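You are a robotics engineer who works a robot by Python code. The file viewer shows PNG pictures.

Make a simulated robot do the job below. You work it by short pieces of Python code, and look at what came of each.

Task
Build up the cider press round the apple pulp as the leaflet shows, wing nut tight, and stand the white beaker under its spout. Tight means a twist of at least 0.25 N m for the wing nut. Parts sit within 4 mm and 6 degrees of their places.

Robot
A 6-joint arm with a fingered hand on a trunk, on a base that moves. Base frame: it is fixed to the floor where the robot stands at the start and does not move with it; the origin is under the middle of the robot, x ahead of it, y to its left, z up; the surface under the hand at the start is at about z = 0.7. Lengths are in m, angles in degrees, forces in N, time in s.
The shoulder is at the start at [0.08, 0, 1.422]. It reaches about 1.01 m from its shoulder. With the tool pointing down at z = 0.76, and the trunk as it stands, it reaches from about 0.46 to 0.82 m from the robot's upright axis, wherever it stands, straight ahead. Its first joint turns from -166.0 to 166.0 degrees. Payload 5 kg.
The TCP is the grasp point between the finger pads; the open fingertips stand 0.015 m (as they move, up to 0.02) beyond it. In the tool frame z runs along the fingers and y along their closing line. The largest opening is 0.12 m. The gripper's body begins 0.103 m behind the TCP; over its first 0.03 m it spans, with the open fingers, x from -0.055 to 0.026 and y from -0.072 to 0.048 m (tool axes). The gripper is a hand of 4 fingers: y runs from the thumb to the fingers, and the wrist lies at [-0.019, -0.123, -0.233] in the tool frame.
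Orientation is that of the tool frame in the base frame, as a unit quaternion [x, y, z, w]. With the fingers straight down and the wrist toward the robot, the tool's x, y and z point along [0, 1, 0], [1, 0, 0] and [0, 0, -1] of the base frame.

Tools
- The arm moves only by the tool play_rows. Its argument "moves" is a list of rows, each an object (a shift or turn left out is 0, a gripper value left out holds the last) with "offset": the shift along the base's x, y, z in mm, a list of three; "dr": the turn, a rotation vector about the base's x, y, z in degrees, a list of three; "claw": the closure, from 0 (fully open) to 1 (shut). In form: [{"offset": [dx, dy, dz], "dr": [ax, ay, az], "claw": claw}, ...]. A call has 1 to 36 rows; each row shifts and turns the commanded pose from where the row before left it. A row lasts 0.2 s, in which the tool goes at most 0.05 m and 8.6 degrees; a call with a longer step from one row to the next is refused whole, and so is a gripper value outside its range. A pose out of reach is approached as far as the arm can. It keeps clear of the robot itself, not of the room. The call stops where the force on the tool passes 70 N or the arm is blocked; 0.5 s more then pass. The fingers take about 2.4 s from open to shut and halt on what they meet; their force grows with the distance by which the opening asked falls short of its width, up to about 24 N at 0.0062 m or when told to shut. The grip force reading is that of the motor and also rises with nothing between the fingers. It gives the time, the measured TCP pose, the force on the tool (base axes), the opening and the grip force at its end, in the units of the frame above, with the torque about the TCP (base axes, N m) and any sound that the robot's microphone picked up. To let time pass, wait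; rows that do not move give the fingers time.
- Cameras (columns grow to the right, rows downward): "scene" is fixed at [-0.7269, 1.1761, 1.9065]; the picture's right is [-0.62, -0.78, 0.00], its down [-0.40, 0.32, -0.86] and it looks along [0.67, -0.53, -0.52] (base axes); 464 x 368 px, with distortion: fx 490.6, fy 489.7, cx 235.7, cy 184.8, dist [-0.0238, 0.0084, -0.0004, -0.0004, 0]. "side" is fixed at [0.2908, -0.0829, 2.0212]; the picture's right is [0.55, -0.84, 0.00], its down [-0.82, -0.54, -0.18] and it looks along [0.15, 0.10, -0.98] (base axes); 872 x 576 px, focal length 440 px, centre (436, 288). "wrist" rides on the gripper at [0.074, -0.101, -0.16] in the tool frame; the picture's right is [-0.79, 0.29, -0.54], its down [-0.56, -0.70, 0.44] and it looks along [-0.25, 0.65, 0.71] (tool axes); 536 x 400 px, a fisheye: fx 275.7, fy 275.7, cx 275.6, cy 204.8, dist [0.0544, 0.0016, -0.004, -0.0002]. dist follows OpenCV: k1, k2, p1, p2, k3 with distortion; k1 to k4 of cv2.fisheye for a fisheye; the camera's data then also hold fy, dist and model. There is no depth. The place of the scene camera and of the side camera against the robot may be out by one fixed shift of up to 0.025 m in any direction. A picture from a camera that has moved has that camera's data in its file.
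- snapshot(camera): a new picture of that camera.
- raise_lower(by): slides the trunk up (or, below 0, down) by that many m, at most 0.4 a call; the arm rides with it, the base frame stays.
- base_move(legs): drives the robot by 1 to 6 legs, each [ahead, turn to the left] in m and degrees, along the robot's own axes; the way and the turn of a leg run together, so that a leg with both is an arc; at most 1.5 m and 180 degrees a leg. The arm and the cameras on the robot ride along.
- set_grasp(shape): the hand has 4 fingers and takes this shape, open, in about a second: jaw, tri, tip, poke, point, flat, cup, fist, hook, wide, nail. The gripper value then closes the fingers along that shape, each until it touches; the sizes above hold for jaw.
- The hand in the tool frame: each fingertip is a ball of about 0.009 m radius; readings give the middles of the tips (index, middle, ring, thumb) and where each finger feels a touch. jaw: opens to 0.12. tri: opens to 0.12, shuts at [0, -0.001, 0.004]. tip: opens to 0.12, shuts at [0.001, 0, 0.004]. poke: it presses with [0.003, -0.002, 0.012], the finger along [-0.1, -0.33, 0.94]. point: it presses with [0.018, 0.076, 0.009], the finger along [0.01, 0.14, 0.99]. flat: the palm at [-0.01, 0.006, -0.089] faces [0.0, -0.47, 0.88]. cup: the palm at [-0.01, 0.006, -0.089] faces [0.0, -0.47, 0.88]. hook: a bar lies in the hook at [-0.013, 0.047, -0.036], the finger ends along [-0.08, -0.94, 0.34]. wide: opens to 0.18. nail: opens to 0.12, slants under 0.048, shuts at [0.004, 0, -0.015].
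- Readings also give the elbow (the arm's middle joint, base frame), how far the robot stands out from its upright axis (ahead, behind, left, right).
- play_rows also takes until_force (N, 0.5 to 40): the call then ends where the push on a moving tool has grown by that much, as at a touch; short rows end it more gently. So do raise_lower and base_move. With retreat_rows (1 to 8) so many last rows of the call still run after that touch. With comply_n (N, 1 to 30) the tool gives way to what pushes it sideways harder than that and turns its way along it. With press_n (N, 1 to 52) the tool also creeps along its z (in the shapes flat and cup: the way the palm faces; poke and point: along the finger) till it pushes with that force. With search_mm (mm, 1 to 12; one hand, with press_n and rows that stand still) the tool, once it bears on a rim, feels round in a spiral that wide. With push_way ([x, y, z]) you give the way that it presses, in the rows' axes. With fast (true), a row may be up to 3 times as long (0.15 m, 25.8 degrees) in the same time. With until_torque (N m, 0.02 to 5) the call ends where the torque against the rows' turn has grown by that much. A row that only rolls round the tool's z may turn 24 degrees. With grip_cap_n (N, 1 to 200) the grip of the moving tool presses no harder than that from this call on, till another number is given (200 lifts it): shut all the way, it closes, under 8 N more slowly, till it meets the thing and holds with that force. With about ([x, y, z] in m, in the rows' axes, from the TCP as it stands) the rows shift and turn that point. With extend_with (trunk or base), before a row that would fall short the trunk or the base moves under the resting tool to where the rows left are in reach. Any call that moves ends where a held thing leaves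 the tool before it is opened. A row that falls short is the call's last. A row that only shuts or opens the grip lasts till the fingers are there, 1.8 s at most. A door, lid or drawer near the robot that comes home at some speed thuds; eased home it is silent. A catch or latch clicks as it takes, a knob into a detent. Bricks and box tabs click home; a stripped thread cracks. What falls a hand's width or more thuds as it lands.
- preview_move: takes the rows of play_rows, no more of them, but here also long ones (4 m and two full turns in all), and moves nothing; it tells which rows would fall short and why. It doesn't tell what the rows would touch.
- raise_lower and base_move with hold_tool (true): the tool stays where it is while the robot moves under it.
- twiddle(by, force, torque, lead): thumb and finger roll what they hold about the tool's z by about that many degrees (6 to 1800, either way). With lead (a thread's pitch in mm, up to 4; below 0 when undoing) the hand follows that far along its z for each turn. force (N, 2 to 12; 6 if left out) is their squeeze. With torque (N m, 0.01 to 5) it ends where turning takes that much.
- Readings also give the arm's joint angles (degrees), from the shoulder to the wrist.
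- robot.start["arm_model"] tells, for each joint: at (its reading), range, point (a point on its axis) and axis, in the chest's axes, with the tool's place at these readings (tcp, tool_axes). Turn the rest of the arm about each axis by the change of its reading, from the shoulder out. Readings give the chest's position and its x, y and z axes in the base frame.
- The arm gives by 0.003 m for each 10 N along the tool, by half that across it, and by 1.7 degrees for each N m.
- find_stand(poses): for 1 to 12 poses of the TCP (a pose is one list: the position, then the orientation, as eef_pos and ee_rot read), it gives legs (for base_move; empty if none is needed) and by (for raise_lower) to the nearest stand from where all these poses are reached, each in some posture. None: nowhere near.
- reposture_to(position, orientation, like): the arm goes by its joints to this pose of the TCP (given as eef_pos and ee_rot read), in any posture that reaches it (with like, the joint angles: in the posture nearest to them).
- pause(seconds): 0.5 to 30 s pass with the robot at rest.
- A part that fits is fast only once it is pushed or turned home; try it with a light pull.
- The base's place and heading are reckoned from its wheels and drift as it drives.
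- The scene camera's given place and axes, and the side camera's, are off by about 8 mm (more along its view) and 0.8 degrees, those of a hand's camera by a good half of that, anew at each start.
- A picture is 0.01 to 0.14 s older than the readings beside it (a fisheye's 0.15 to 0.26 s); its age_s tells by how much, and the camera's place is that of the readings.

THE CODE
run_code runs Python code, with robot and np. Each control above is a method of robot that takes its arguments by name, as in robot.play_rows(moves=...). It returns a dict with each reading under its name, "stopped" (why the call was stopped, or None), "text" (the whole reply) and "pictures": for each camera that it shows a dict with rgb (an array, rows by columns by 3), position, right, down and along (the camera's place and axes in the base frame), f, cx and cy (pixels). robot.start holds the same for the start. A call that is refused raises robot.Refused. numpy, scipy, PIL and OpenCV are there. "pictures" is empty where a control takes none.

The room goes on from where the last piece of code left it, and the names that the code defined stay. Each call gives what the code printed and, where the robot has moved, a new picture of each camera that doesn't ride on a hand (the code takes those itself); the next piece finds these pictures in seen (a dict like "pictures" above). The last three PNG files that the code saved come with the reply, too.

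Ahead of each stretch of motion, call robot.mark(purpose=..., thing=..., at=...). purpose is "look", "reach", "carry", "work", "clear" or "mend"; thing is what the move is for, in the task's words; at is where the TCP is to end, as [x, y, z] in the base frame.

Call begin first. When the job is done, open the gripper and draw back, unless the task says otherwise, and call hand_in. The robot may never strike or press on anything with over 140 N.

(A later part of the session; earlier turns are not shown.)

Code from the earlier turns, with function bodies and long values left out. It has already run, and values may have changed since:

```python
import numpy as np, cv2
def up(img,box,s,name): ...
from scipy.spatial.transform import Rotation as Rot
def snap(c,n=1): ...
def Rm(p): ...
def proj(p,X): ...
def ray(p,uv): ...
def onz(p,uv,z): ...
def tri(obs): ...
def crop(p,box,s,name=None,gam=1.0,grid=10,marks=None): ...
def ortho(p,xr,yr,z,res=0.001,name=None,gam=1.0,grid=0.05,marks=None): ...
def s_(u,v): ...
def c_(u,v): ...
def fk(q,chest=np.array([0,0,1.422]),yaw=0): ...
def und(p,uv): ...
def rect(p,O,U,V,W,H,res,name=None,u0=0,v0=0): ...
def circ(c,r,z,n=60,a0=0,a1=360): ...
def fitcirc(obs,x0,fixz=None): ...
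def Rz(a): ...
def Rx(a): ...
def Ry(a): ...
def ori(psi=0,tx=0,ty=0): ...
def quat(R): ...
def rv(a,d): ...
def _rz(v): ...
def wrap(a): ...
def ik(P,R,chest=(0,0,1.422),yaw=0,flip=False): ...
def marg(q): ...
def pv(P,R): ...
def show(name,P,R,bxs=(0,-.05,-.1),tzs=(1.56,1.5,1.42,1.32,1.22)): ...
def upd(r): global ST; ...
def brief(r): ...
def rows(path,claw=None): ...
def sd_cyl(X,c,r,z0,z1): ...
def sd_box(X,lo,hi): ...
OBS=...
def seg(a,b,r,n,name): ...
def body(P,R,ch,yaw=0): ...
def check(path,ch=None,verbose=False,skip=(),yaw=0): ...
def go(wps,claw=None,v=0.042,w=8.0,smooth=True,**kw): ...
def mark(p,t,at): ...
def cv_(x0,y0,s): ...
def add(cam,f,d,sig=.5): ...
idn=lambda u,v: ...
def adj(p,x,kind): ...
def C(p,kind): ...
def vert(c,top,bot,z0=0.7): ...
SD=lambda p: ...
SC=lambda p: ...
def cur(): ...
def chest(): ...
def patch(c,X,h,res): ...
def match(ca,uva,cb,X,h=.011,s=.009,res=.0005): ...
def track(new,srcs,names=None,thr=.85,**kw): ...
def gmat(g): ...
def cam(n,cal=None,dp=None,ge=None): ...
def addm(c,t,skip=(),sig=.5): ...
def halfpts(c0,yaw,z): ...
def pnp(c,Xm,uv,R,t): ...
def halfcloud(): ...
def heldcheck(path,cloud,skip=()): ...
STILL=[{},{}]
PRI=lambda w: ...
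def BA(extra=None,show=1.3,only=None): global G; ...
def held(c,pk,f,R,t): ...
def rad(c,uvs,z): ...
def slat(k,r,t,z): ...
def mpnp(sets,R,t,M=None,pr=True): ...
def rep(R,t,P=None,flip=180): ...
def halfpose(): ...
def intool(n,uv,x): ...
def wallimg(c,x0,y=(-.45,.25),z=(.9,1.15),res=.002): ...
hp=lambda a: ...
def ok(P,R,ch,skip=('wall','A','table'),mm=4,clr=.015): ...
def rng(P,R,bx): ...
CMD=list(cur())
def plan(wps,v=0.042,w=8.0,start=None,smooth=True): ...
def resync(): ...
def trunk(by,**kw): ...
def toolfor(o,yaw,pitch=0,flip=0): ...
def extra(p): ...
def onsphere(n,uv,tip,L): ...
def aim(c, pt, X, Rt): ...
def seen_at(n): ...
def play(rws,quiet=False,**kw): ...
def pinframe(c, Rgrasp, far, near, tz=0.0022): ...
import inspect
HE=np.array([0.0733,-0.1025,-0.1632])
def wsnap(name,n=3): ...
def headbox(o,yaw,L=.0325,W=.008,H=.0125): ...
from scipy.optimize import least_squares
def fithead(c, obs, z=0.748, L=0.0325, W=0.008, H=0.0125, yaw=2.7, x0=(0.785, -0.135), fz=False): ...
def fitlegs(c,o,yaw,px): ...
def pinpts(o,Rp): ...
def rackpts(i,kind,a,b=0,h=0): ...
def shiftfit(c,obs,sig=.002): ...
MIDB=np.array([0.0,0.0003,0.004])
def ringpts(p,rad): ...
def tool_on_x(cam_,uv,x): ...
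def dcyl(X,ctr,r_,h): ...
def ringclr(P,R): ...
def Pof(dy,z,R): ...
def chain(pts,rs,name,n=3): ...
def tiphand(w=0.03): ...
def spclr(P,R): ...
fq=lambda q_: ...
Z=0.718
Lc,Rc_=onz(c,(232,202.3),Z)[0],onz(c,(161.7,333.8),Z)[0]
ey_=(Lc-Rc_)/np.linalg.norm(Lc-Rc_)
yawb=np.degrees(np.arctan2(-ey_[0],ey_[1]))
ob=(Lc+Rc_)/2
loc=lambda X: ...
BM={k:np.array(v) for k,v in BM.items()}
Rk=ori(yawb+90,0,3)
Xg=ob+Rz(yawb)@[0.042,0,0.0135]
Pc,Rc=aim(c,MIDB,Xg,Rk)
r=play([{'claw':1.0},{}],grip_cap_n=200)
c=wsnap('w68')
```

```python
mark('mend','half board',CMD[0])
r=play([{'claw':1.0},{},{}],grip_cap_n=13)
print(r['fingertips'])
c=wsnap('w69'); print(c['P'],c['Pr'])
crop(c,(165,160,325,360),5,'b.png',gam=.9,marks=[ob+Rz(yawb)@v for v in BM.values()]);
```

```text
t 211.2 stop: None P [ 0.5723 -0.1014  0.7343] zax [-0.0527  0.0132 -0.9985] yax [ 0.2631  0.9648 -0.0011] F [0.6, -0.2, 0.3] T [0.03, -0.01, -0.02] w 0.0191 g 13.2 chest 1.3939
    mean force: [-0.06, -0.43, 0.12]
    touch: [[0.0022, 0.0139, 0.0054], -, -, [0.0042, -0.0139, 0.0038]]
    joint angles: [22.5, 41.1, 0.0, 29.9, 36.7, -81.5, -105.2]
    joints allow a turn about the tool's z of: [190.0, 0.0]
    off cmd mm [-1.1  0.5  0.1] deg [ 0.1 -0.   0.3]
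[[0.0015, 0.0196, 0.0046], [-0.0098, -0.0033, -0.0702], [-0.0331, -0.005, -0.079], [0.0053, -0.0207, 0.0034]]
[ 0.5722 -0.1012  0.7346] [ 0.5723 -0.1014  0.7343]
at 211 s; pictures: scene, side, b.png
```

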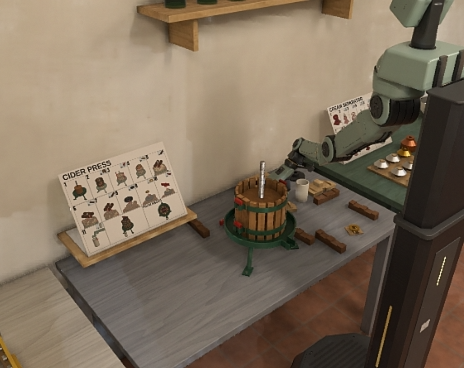

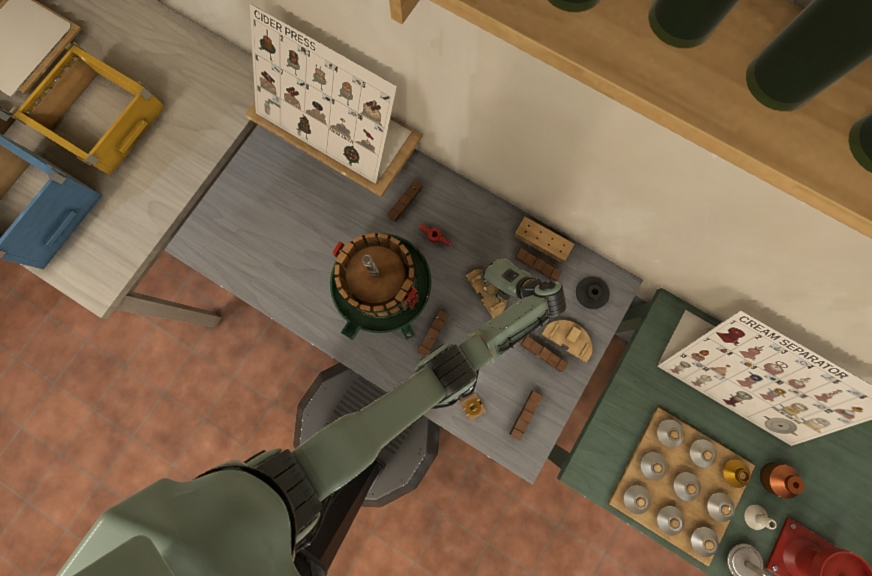

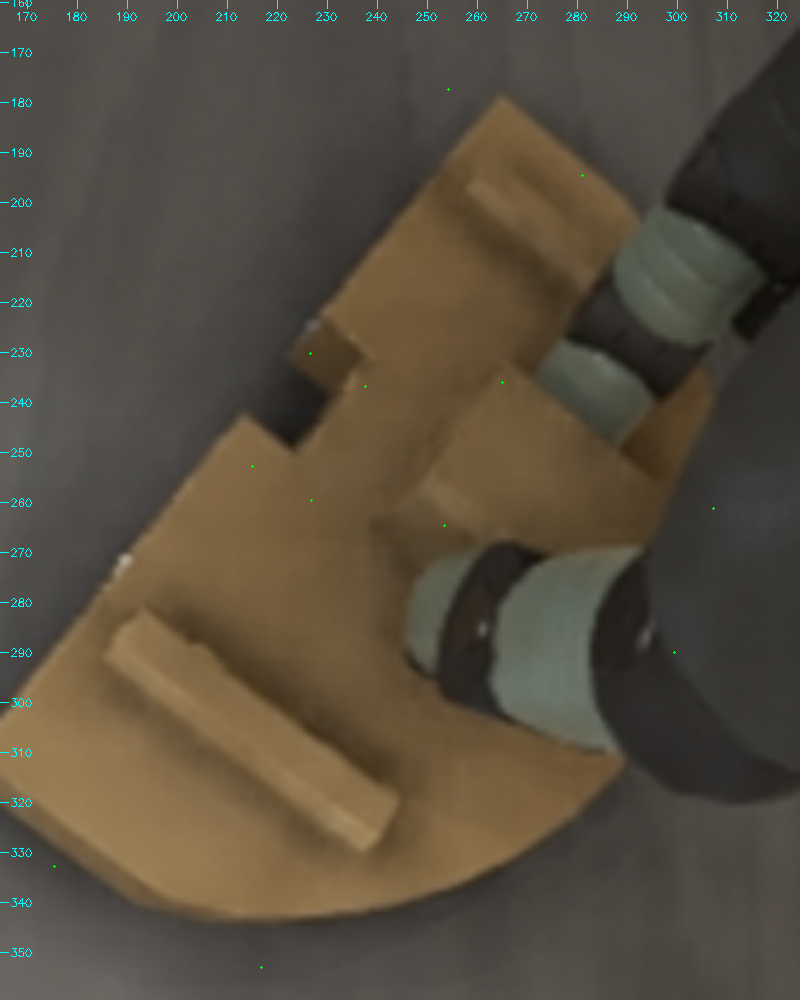

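```python
mark('carry','half board',[0.44,0.161,0.987])
r=trunk(0.155); r=play(STILL)
print(r['fingertips'])
c=wsnap('w70'); print(c['P'],c['Pr'])
crop(c,(140,160,320,360),5,'b.png',gam=.9);
```

```text
t 213.7 stop: None P [ 0.5732 -0.1017  0.8872] zax [-0.0527  0.0132 -0.9985] yax [ 0.2631  0.9648 -0.0011] F [-0.1, 0.6, -1.2] T [0.0, -0.02, 0.02] w 0.0184 g 13.0 chest 1.5485
    touch: [[0.0019, 0.0127, 0.0046], -, -, [0.0007, -0.0143, 0.0037]]
    joint angles: [22.6, 41.0, 0.0, 30.2, 36.6, -81.7, -105.2]
    off cmd mm [-0.2  0.2 -2. ]
t 214.2 stop: None P [ 0.573  -0.1016  0.8874] zax [-0.0527  0.0132 -0.9985] yax [ 0.2631  0.9648 -0.0011] F [0.4, 0.4, -1.0] T [-0.04, -0.01, 0.02] w 0.0184 g 13.2 chest 1.5485
    mean force: [-0.04, 0.04, -1.59]
    touch: [[0.0023, 0.0131, 0.0047], -, -, [0.0015, -0.0135, 0.004]]
    joint angles: [22.6, 40.9, 0.0, 30.3, 36.6, -81.7, -105.1]
    joints allow a turn about the tool's z of: [190.0, 0.0]
    off cmd mm [-0.4  0.3 -1.8] deg [ 0.1 -0.   0.3]
[[0.002, 0.0186, 0.0051], [-0.0098, -0.0033, -0.0702], [-0.0331, -0.005, -0.079], [0.0007, -0.0202, 0.0036]]
[ 0.5734 -0.1019  0.8885] [ 0.573  -0.1016  0.8874]
at 214 s; pictures: scene, side, b.png
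```

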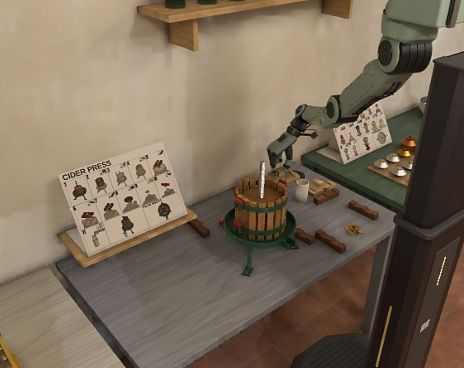

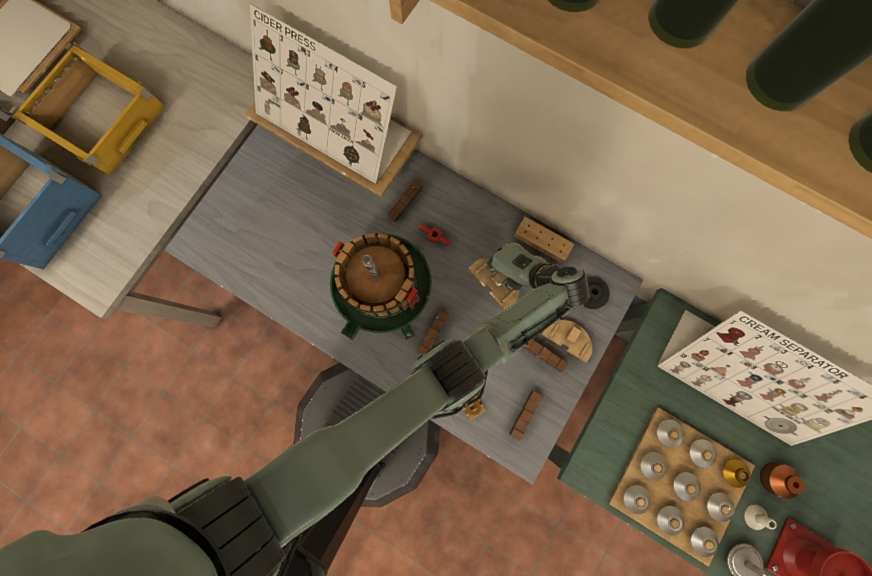

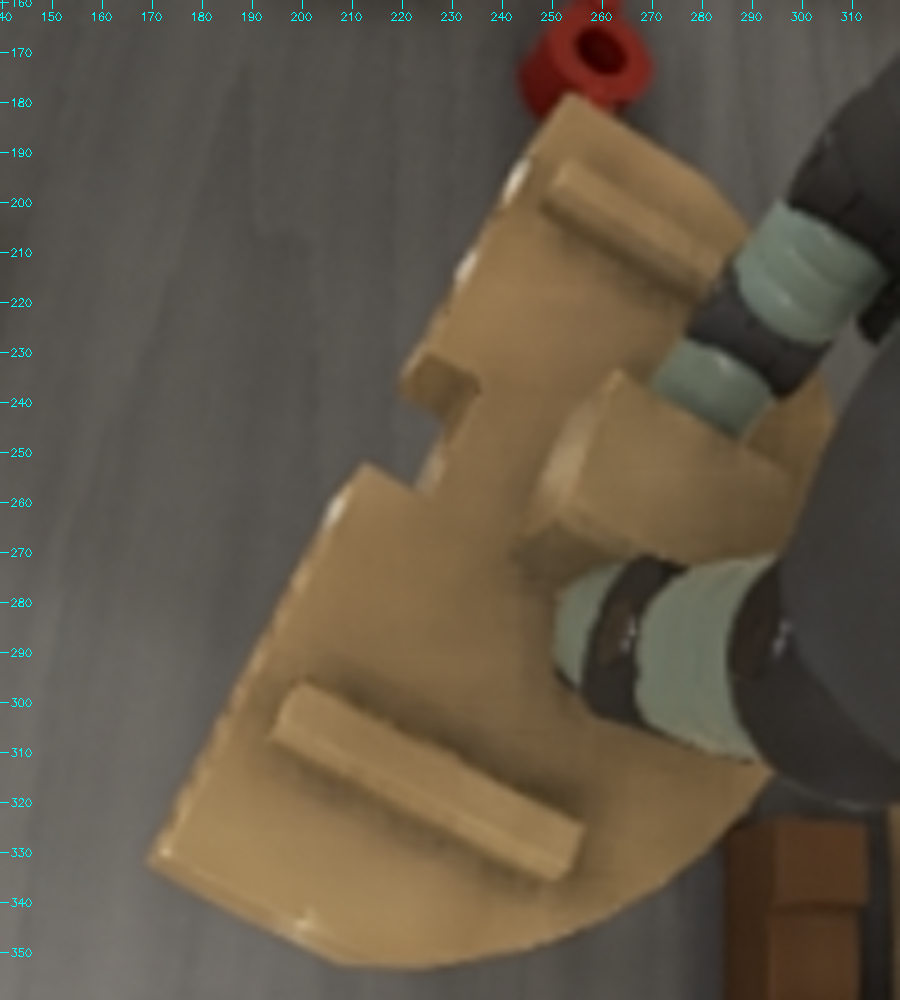

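```python
def fitobj(c,M,px,Rw,tw,sr=3.0,st=0.003,pr=True):
    K=list(px); X=np.array([M[k] for k in K]);U=np.array([px[k] for k in K],float)
    def res(p): return np.r_[(proj(c,(Rot.from_rotvec(np.radians(p[3:])).as_matrix()@Rw@X.T).T+tw+p[:3]/1000)-U).ravel()/.6,p[:3]/1000/st,p[3:5]/sr,p[5]/15]
    s=least_squares(res,np.zeros(6)); Rn_=Rot.from_rotvec(np.radians(s.x[3:])).as_matrix()@Rw; tn=tw+s.x[:3]/1000
    if pr: print('pos',tn,'rpy',np.round(Rot.from_matrix(Rn_).as_euler('xyz',degrees=True),2),'res',np.round(s.fun[:2*len(K)]*.6,1))
    return Rn_,tn
c67=seen_at('w67'); P67=c67['position']-c67['R']@HE
trel=c67['R'].T@(ob-P67); Rrel=c67['R'].T@Rz(yawb)
pxb=dict(L=(253.7,177.7),R=(171.3,330.7),nL=(224.5,229.5),nR=(212.8,252),niL=(235.8,236.3),niR=(224.5,258.7),fL=(280,194.8),hNL=(263.5,233.3),hNR=(251,263.5))
Rw,tw=fitobj(c,BM,pxb,c['R']@Rrel,c['P']+c['R']@trel)
trel=c['R'].T@(tw-c['P']); Rrel=c['R'].T@Rw; print(trel)
def place(o,yaw):
    Rt=Rz(yaw)@Rrel.T; return np.array(o)-Rt@trel,Rt
Pt,Rt=place([0.3952+0.001+0.022,0.1596+0.0006,1.008],1.5)
print(Pt,Rt[:,2])
wps=[(np.array([0.575,-0.04,0.99]),ori(80,0,3)),(np.array([0.535,0.10,1.035]),ori(88,0,3)),(Pt+[0.025,0,0.004],Rt,0.03),(Pt,Rt,0.015)]
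pa=plan(wps); check(pa)
BP=np.array([[x,y,z] for z in(0,-.018) for x,y in[(0,s*t) for s in(1,-1) for t in(.011,.03,.05,.0753)]+[(.082*np.cos(a)-.001,.082*np.sin(a)) for a in np.radians(np.linspace(-68,68,9))]])
def objclr(pa,pts,names=('spindle','basket')): 
    X=np.array([P+R@(trel+Rrel@p) for P,R in pa for p in pts]); return {n:round(float(OBS[n](X).min()),4) for n in names}
print(objclr(pa,BP))
```

```text
pos [ 0.5321 -0.0912  0.8723] rpy [ -0.79  -1.73 -16.41] res [-0.4 -0.   0.1  0.2  0.2 -0.1 -0.1 -0.4  0.1 -0.2  0.2 -0.1  0.4 -0.  -0.4  1.2  0.  -0.6]
[ 0.0417 -0.0006  0.0185]
[0.4612 0.1625 1.0229] [-0.0855  0.0093 -0.9963]
rows 13 joint margin (np.float64(6.6), 13, array([  -4.,   18.,    0.,   92.,   40., -108.,  -73.])) elbow (np.float64(0.241), np.float64(0.011), 13) {'spindle': (0.047, 'palm', 13), 'basket': (0.032, 'index', 13)}
{'spindle': 0.0165, 'basket': 0.012}
at 214 s; pictures: none, as the robot has not moved
```

```python
r=play(rows(pa)+STILL+[{}])
c=wsnap('w71'); print(c['P'],c['Pr'],r['fingertips'])
Rw,tw=c['R']@Rrel,c['P']+c['R']@trel
crop(c,(0,0,536,400),2,'a.png',gam=.8,grid=50)
crop(c,(120,140,320,380),4,'b.png',gam=.8,marks=[tw+Rw@v for v in BM.values()]+[[.3952,.1596,1.096],[.3952,.1596,.951]]);
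```

```text
t 217.5 stop: None P [0.4615 0.1628 1.0224] zax [-0.0862  0.0142 -0.9962] yax [-0.0438  0.9989  0.018 ] F [-0.7, 0.3, -1.0] T [0.04, -0.02, -0.03] w 0.0188 g 13.5 chest 1.5485
    mean force: [-0.26, 0.23, -1.6]
    touch: [[0.0018, 0.013, 0.0046], -, -, [-0.0004, -0.0144, 0.0041]]
    joint angles: [-3.9, 17.8, 0.0, 91.8, 40.5, -108.2, -73.4]
    joints allow a turn about the tool's z of: [150.0, -10.0]
    off cmd mm [ 0.3  0.3 -0.5] deg [ 0.3  0.  -0. ]
[0.461  0.164  1.0223] [0.4615 0.1628 1.0224] [[0.002, 0.0186, 0.0051], [-0.0098, -0.0033, -0.0702], [-0.0331, -0.005, -0.079], [0.0005, -0.0222, 0.0037]]
at 218 s; pictures: scene, side, a.png, b.png
```

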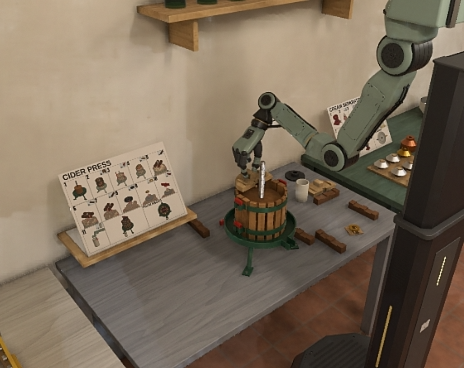

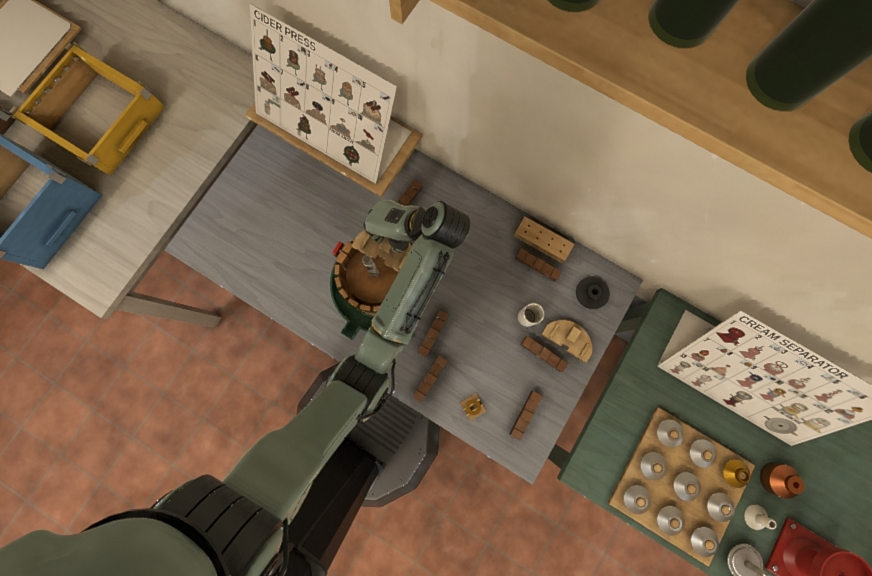

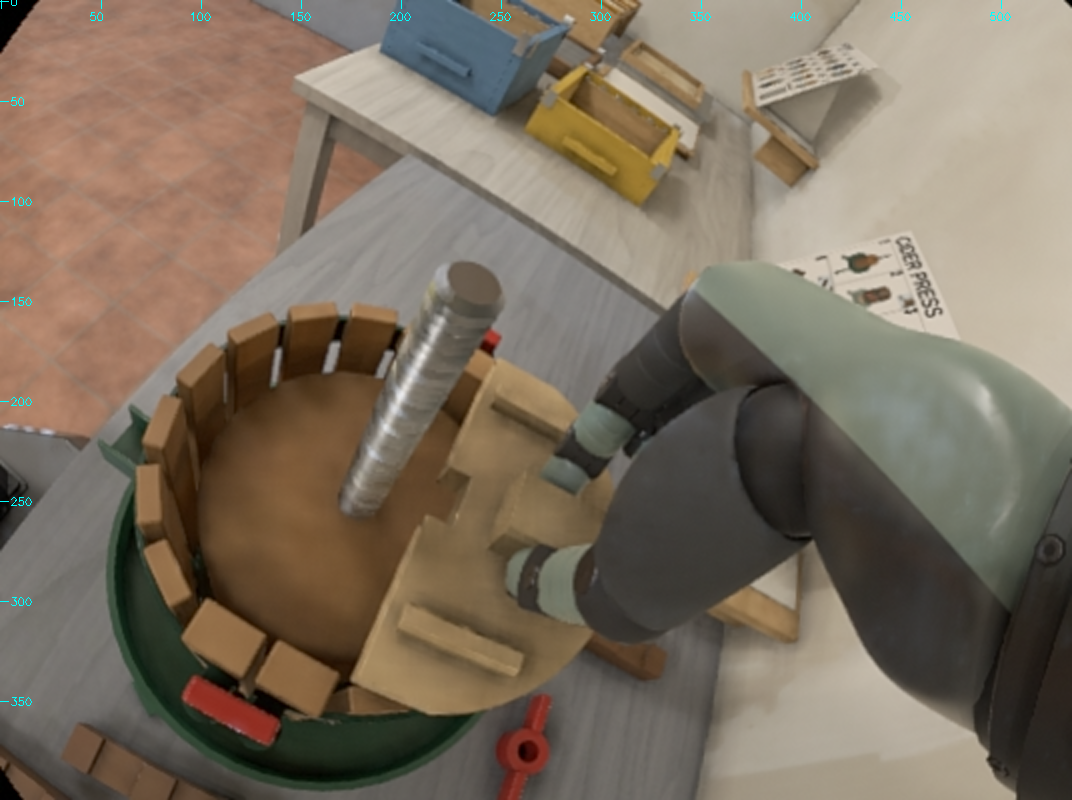

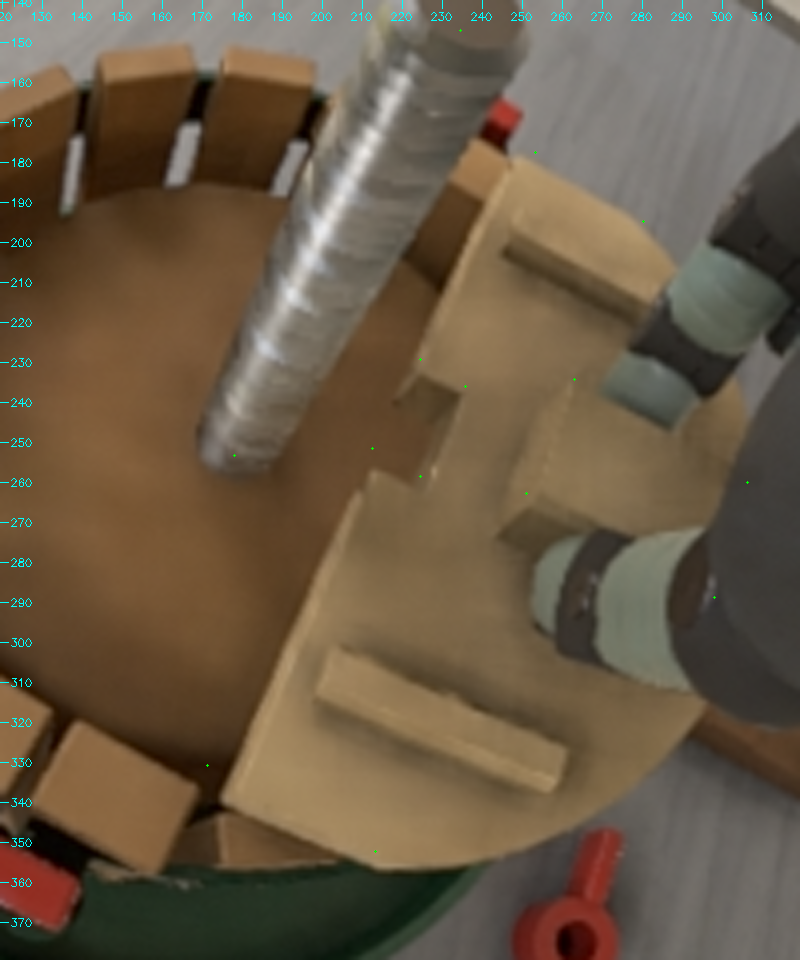

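```python
c=wsnap('w72'); print(c['P'],c['Pr'])
crop(c,(160,165,310,365),5,'b.png',gam=.8,marks=[tw+Rw@v for v in BM.values()])
crop(c,(80,270,200,380),8,'a.png',gam=.7);
```

```text
[0.461  0.164  1.0223] [0.4615 0.1628 1.0224]
at 218 s; pictures: b.png, a.png
```

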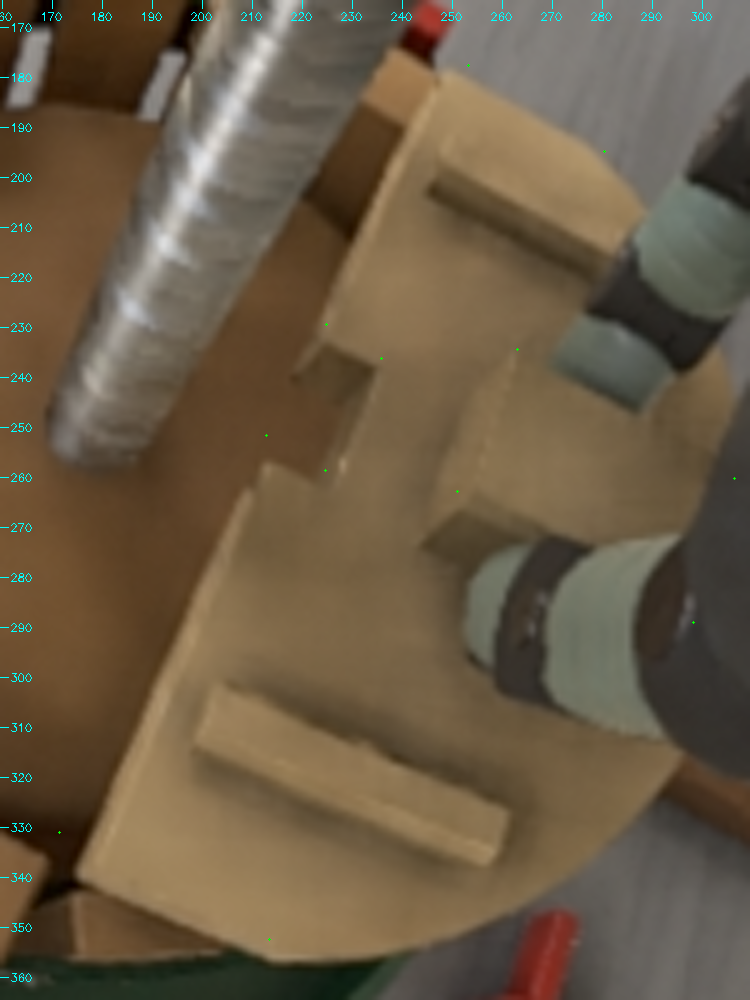

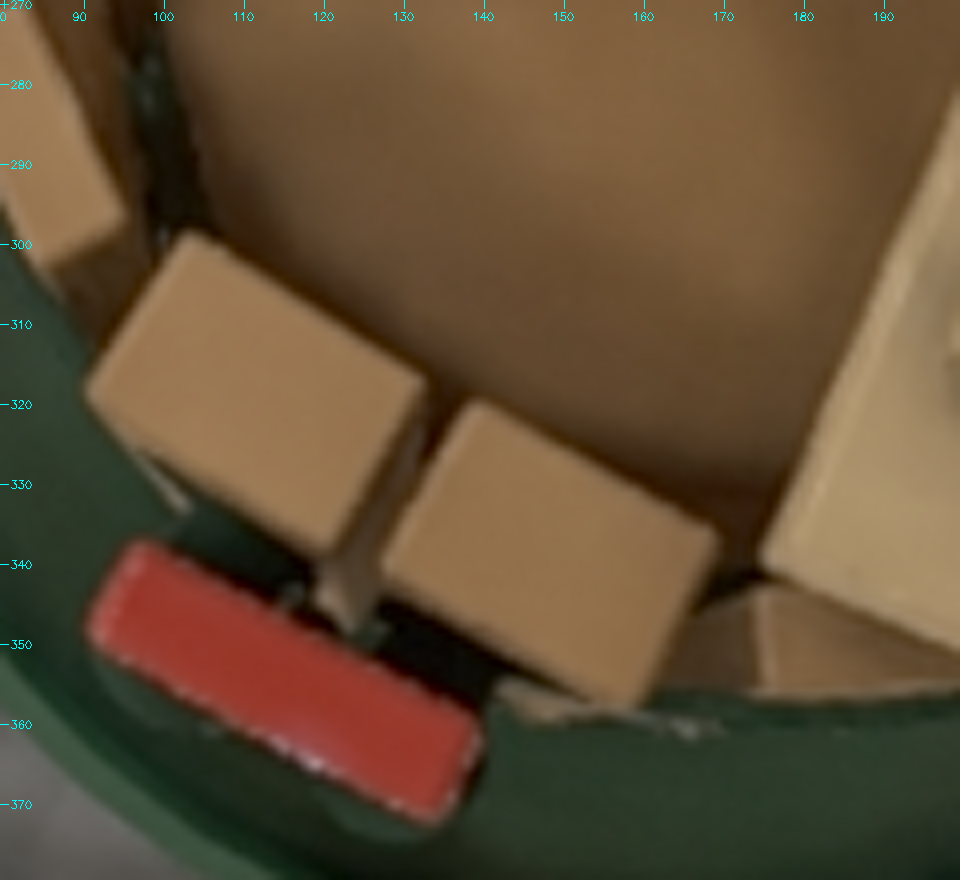

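```python
pxb=dict(L=(248.6,178.3),R=(177.3,339),nL=(225,233),nR=(212.5,256.8),niL=(235.2,238),niR=(225,262),fL=(276.5,193),hNL=(262.5,235),hNR=(252,264.5))
Rw,tw=fitobj(c,BM,pxb,Rw,tw)
for uv in [(103,298),(133,316.7),(139,319.3),(169.5,336.5),(231.7,184),(240.5,189.5),(237.5,173.7)]: print(uv,onz(c,uv,0.977)[0])
crop(c,(205,115,275,205),11,'a.png',gam=.7,marks=ringpts(np.array([.3952,.1596,1.096]),.0075));
```

```text
pos [0.4191 0.1589 1.0069] rpy [ 0.   -2.42  4.95] res [-0.  -0.2  0.2 -0.1 -1.6 -0.3  0.5 -0.7 -0.   0.5  0.5  0.1  0.6  0.3 -0.2  0.1  0.1  0.2]
(103, 298) [0.3678 0.0855 0.977 ]
(133, 316.7) [0.3931 0.0861 0.977 ]
(139, 319.3) [0.3978 0.0868 0.977 ]
(169.5, 336.5) [0.4229 0.0872 0.977 ]
(231.7, 184) [0.4023 0.243  0.977 ]
(240.5, 189.5) [0.4129 0.2433 0.977 ]
(237.5, 173.7) [0.4013 0.2596 0.977 ]
at 218 s; pictures: a.png
```

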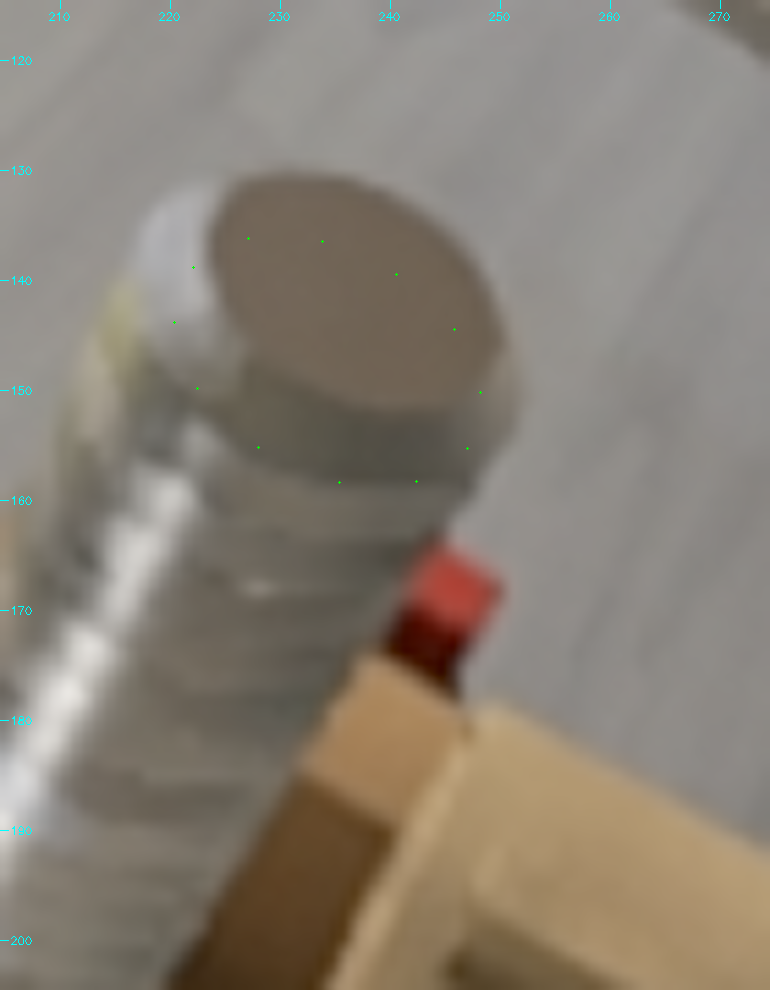

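```python
print(onz(c,(236.5,141),1.096),onz(c,(236.5,141),1.098))
crop(c,(160,215,220,275),13,'a.png',gam=.7,marks=ringpts(np.array([.3945,.163,.951]),.009));
```

```text
[[0.394  0.1643 1.096 ]] [[0.3943 0.162  1.098 ]]
at 218 s; pictures: a.png
```

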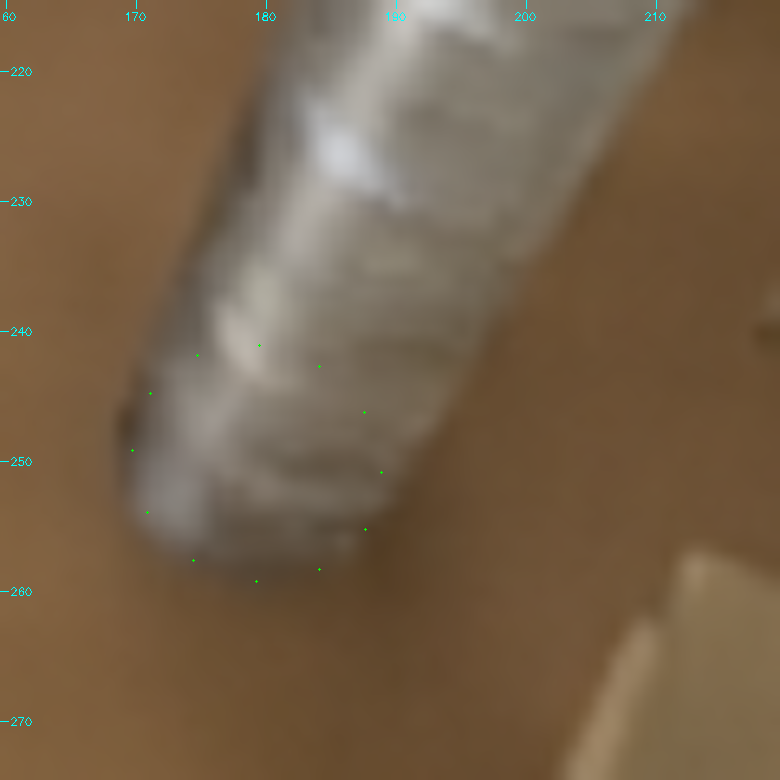

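```python
trel=c['R'].T@(tw-c['P']); Rrel=c['R'].T@Rw
def moveobj(c,tw,tnew,dyaw):
    D=Rz(dyaw); Pn=np.array(tnew)+D@(c['P']-tw); return c['cmd'][0]+(Pn-c['P']),D@c['cmd'][1]
A_=moveobj(c,tw,[0.410,0.1643,1.005],-3.15); B_=moveobj(c,tw,[0.3948,0.1643,1.003],-3.15)
r=play(rows(plan([(A_[0],A_[1],0.006),(B_[0],B_[1],0.005)],w=2,smooth=False)),until_force=3)
r=play(STILL+[{}],quiet=True)
c=wsnap('w73'); print(c['P'],c['Pr'])
Rw,tw=c['R']@Rrel,c['P']+c['R']@trel
crop(c,(110,130,320,380),4,'b.png',gam=.8,marks=[tw+Rw@v for v in BM.values()]);
```

```text
t 218.9 stop: None P [0.4365 0.1648 1.0197] zax [-0.0819  0.0164 -0.9965] yax [0.0081 0.9998 0.0158] F [0.1, -1.1, -2.2] T [0.0, -0.05, 0.03] w 0.0192 g 12.7 chest 1.5489
    touch: [[0.0021, 0.0132, 0.0051], -, -, [0.0005, -0.0151, 0.0041]]
    joint angles: [-4.3, 13.4, 0.0, 97.7, 40.3, -107.3, -70.0]
    joints allow a turn about the tool's z of: [150.0, -10.0]
    off cmd mm [-0.6 -0.8  0.7] deg [ 0.2 -0.2  0.1]
[0.4367 0.1656 1.0199] [0.4383 0.1646 1.0196]
at 220 s; pictures: scene, side, b.png
```

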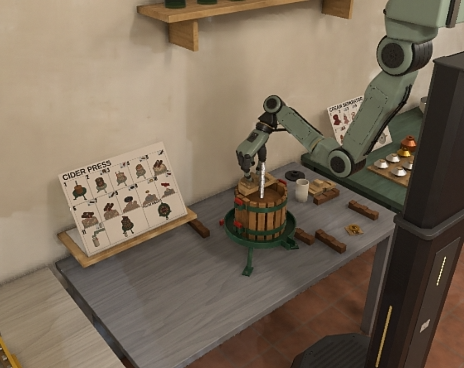

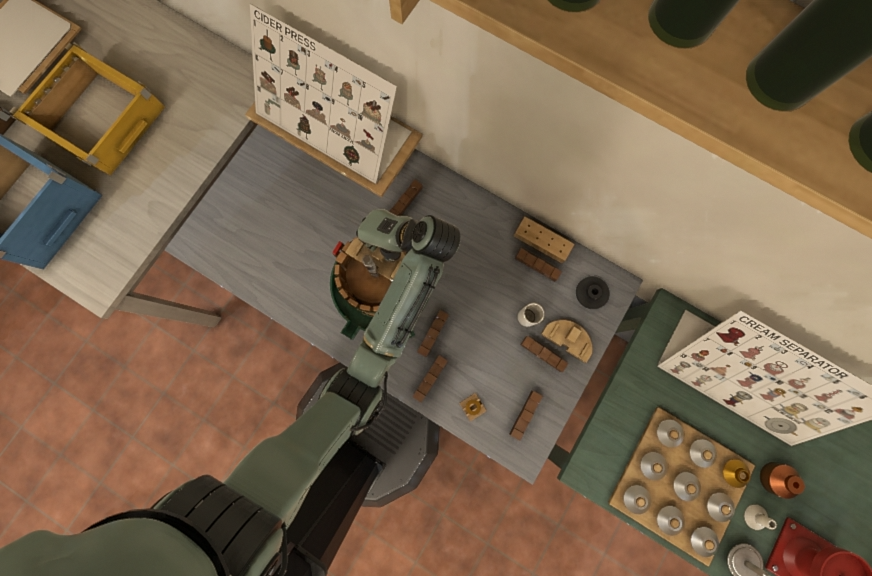

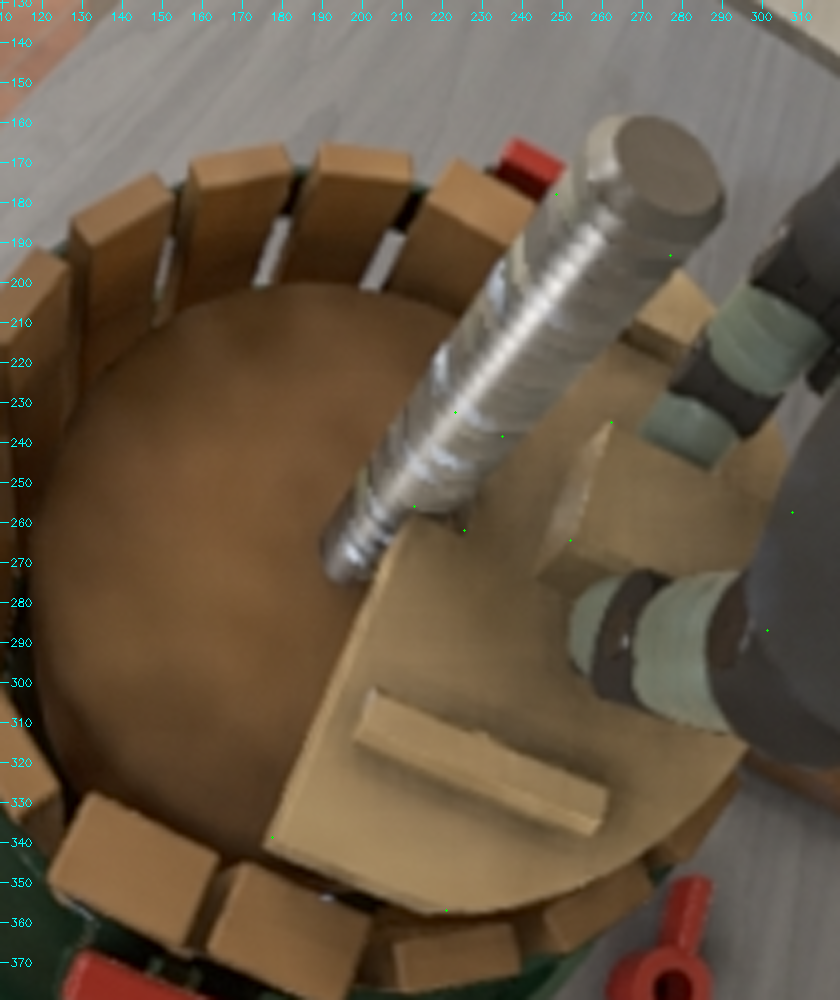

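```python
crop(c,(150,300,300,390),6,'b.png',gam=.7)
print('board',[onz(c,uv,tw[2])[0] for uv in [(177.8,340.3),(221,357.8),(262,347.5)]],tw)
print('slats',[onz(c,uv,0.977)[0] for uv in [(132,327.7),(164.5,343),(170,345.3),(202,359.5),(208,365),(237.5,360.3),(245.5,357.5),(269,345)]])
print(onz(c,(276.5,170.5),1.096))
```

```text
board [array([0.3979, 0.0867, 1.0045]), array([0.428 , 0.088 , 1.0045]), array([0.453 , 0.1056, 1.0045])] [0.3946 0.1626 1.0045]
slats [array([0.3682, 0.0834, 0.977 ]), array([0.3933, 0.0845, 0.977 ]), array([0.3975, 0.0848, 0.977 ]), array([0.4229, 0.0852, 0.977 ]), array([0.4285, 0.0832, 0.977 ]), array([0.4486, 0.0952, 0.977 ]), array([0.4539, 0.0997, 0.977 ]), array([0.4697, 0.1165, 0.977 ])]
[[0.3947 0.1636 1.096 ]]
at 220 s; pictures: b.png
```

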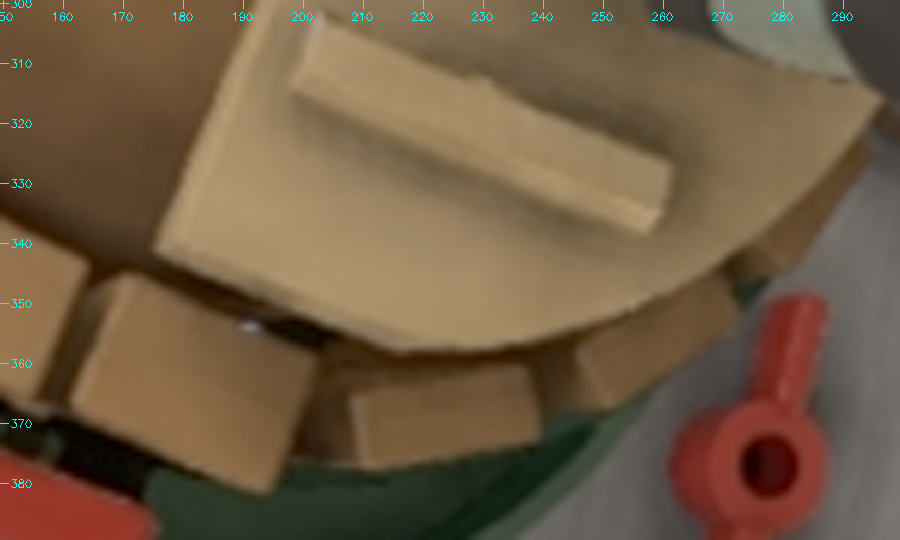

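```python
r=play([{'offset':[0,0,-5]}]*6+[{'offset':[0,0,-3]}]*3,until_force=4.5)
r=play(STILL,quiet=True)
c=wsnap('w74'); print(c['P'],c['Pr'],r['ft_force'])
Rw,tw=c['R']@Rrel,c['P']+c['R']@trel; print(tw)
crop(c,(130,110,340,380),4,'b.png',gam=.8,marks=[tw+Rw@v for v in BM.values()]);
```

```text
t 221.0 stop: stopped in row 4: the force on the tool changed by as much as was asked; the commanded pose now lies on the row's line, as far along as the tool got P [0.437  0.1645 1.0096] zax [-0.0838  0.0184 -0.9963] yax [0.0062 0.9998 0.0179] F [1.6, -1.4, 0.0] T [0.05, 0.0, 0.04] w 0.0199 g 13.2 chest 1.5488
    touch: [[0.0019, 0.012, 0.0061], -, -, [0.0003, -0.017, 0.0041]]
    joint angles: [-4.2, 13.2, 0.0, 96.3, 40.2, -106.1, -71.2]
    joints allow a turn about the tool's z of: [150.0, -20.0]
    stopped in row 4: the force on the tool changed by as much as was asked; the commanded pose now lies on the row's line, as far along as the tool got
    off cmd mm [0. 0. 0.] deg [0. 0. 0.]
[0.4364 0.1661 1.0098] [0.436  0.1649 1.0101] [1.2, -1.7, -1.1]
[0.3942 0.1631 0.9945]
at 222 s; pictures: scene, side, b.png
```

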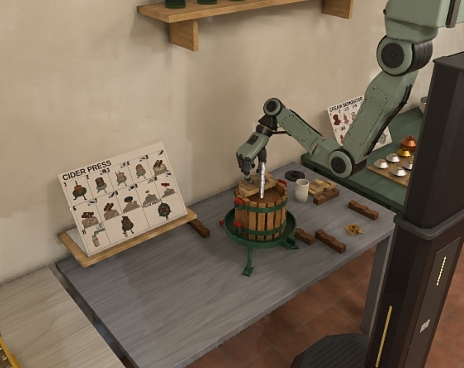

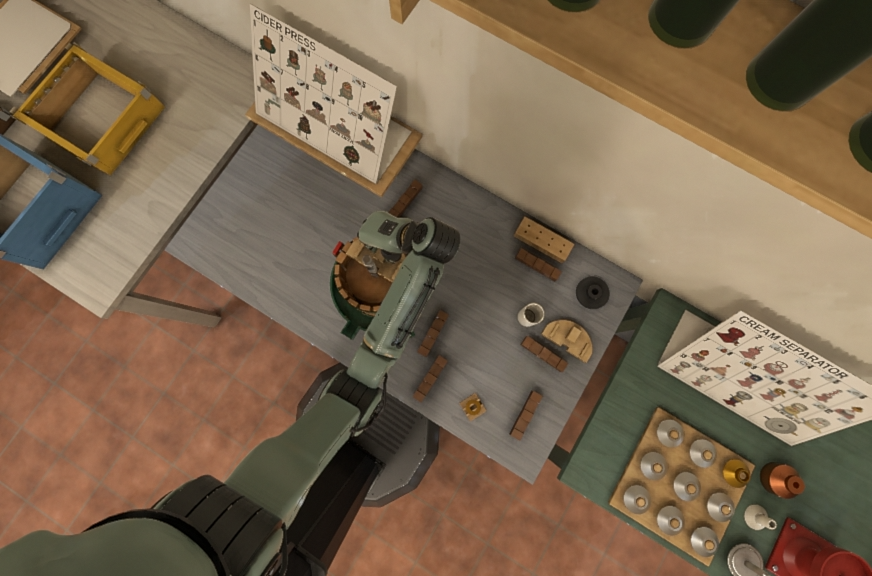

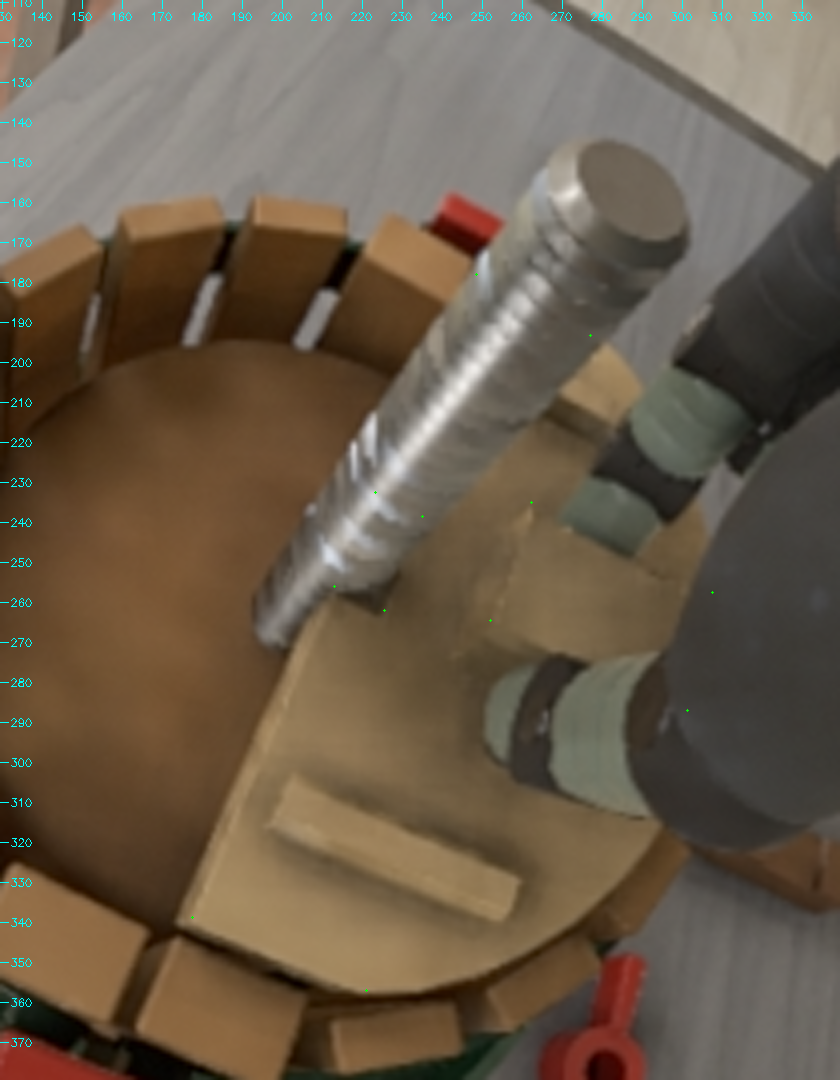

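```python
crop(c,(190,220,270,290),11,'b.png',gam=.7,marks=np.vstack([ringpts(np.array([.3945,.1636,tw[2]]),.009)]))
sd=SD(snap('side',8)); sc=SC(snap('scene',8))
crop(sd,(325,220,415,300),10,'a.png',gam=.7)
crop(sc,(220,150,300,220),11,'c.png',gam=.7)
print(onz(c,(283.5,156.5),1.096), [onz(c,uv,0.977)[0] for uv in [(174,343.5),(206.5,357.5),(221,174.5),(243,186)]])
```

```text
[[0.3928 0.1639 1.096 ]] [array([0.3981, 0.0865, 0.977 ]), array([0.4227, 0.0872, 0.977 ]), array([0.3676, 0.2403, 0.977 ]), array([0.3917, 0.2423, 0.977 ])]
at 222 s; pictures: b.png, a.png, c.png
```

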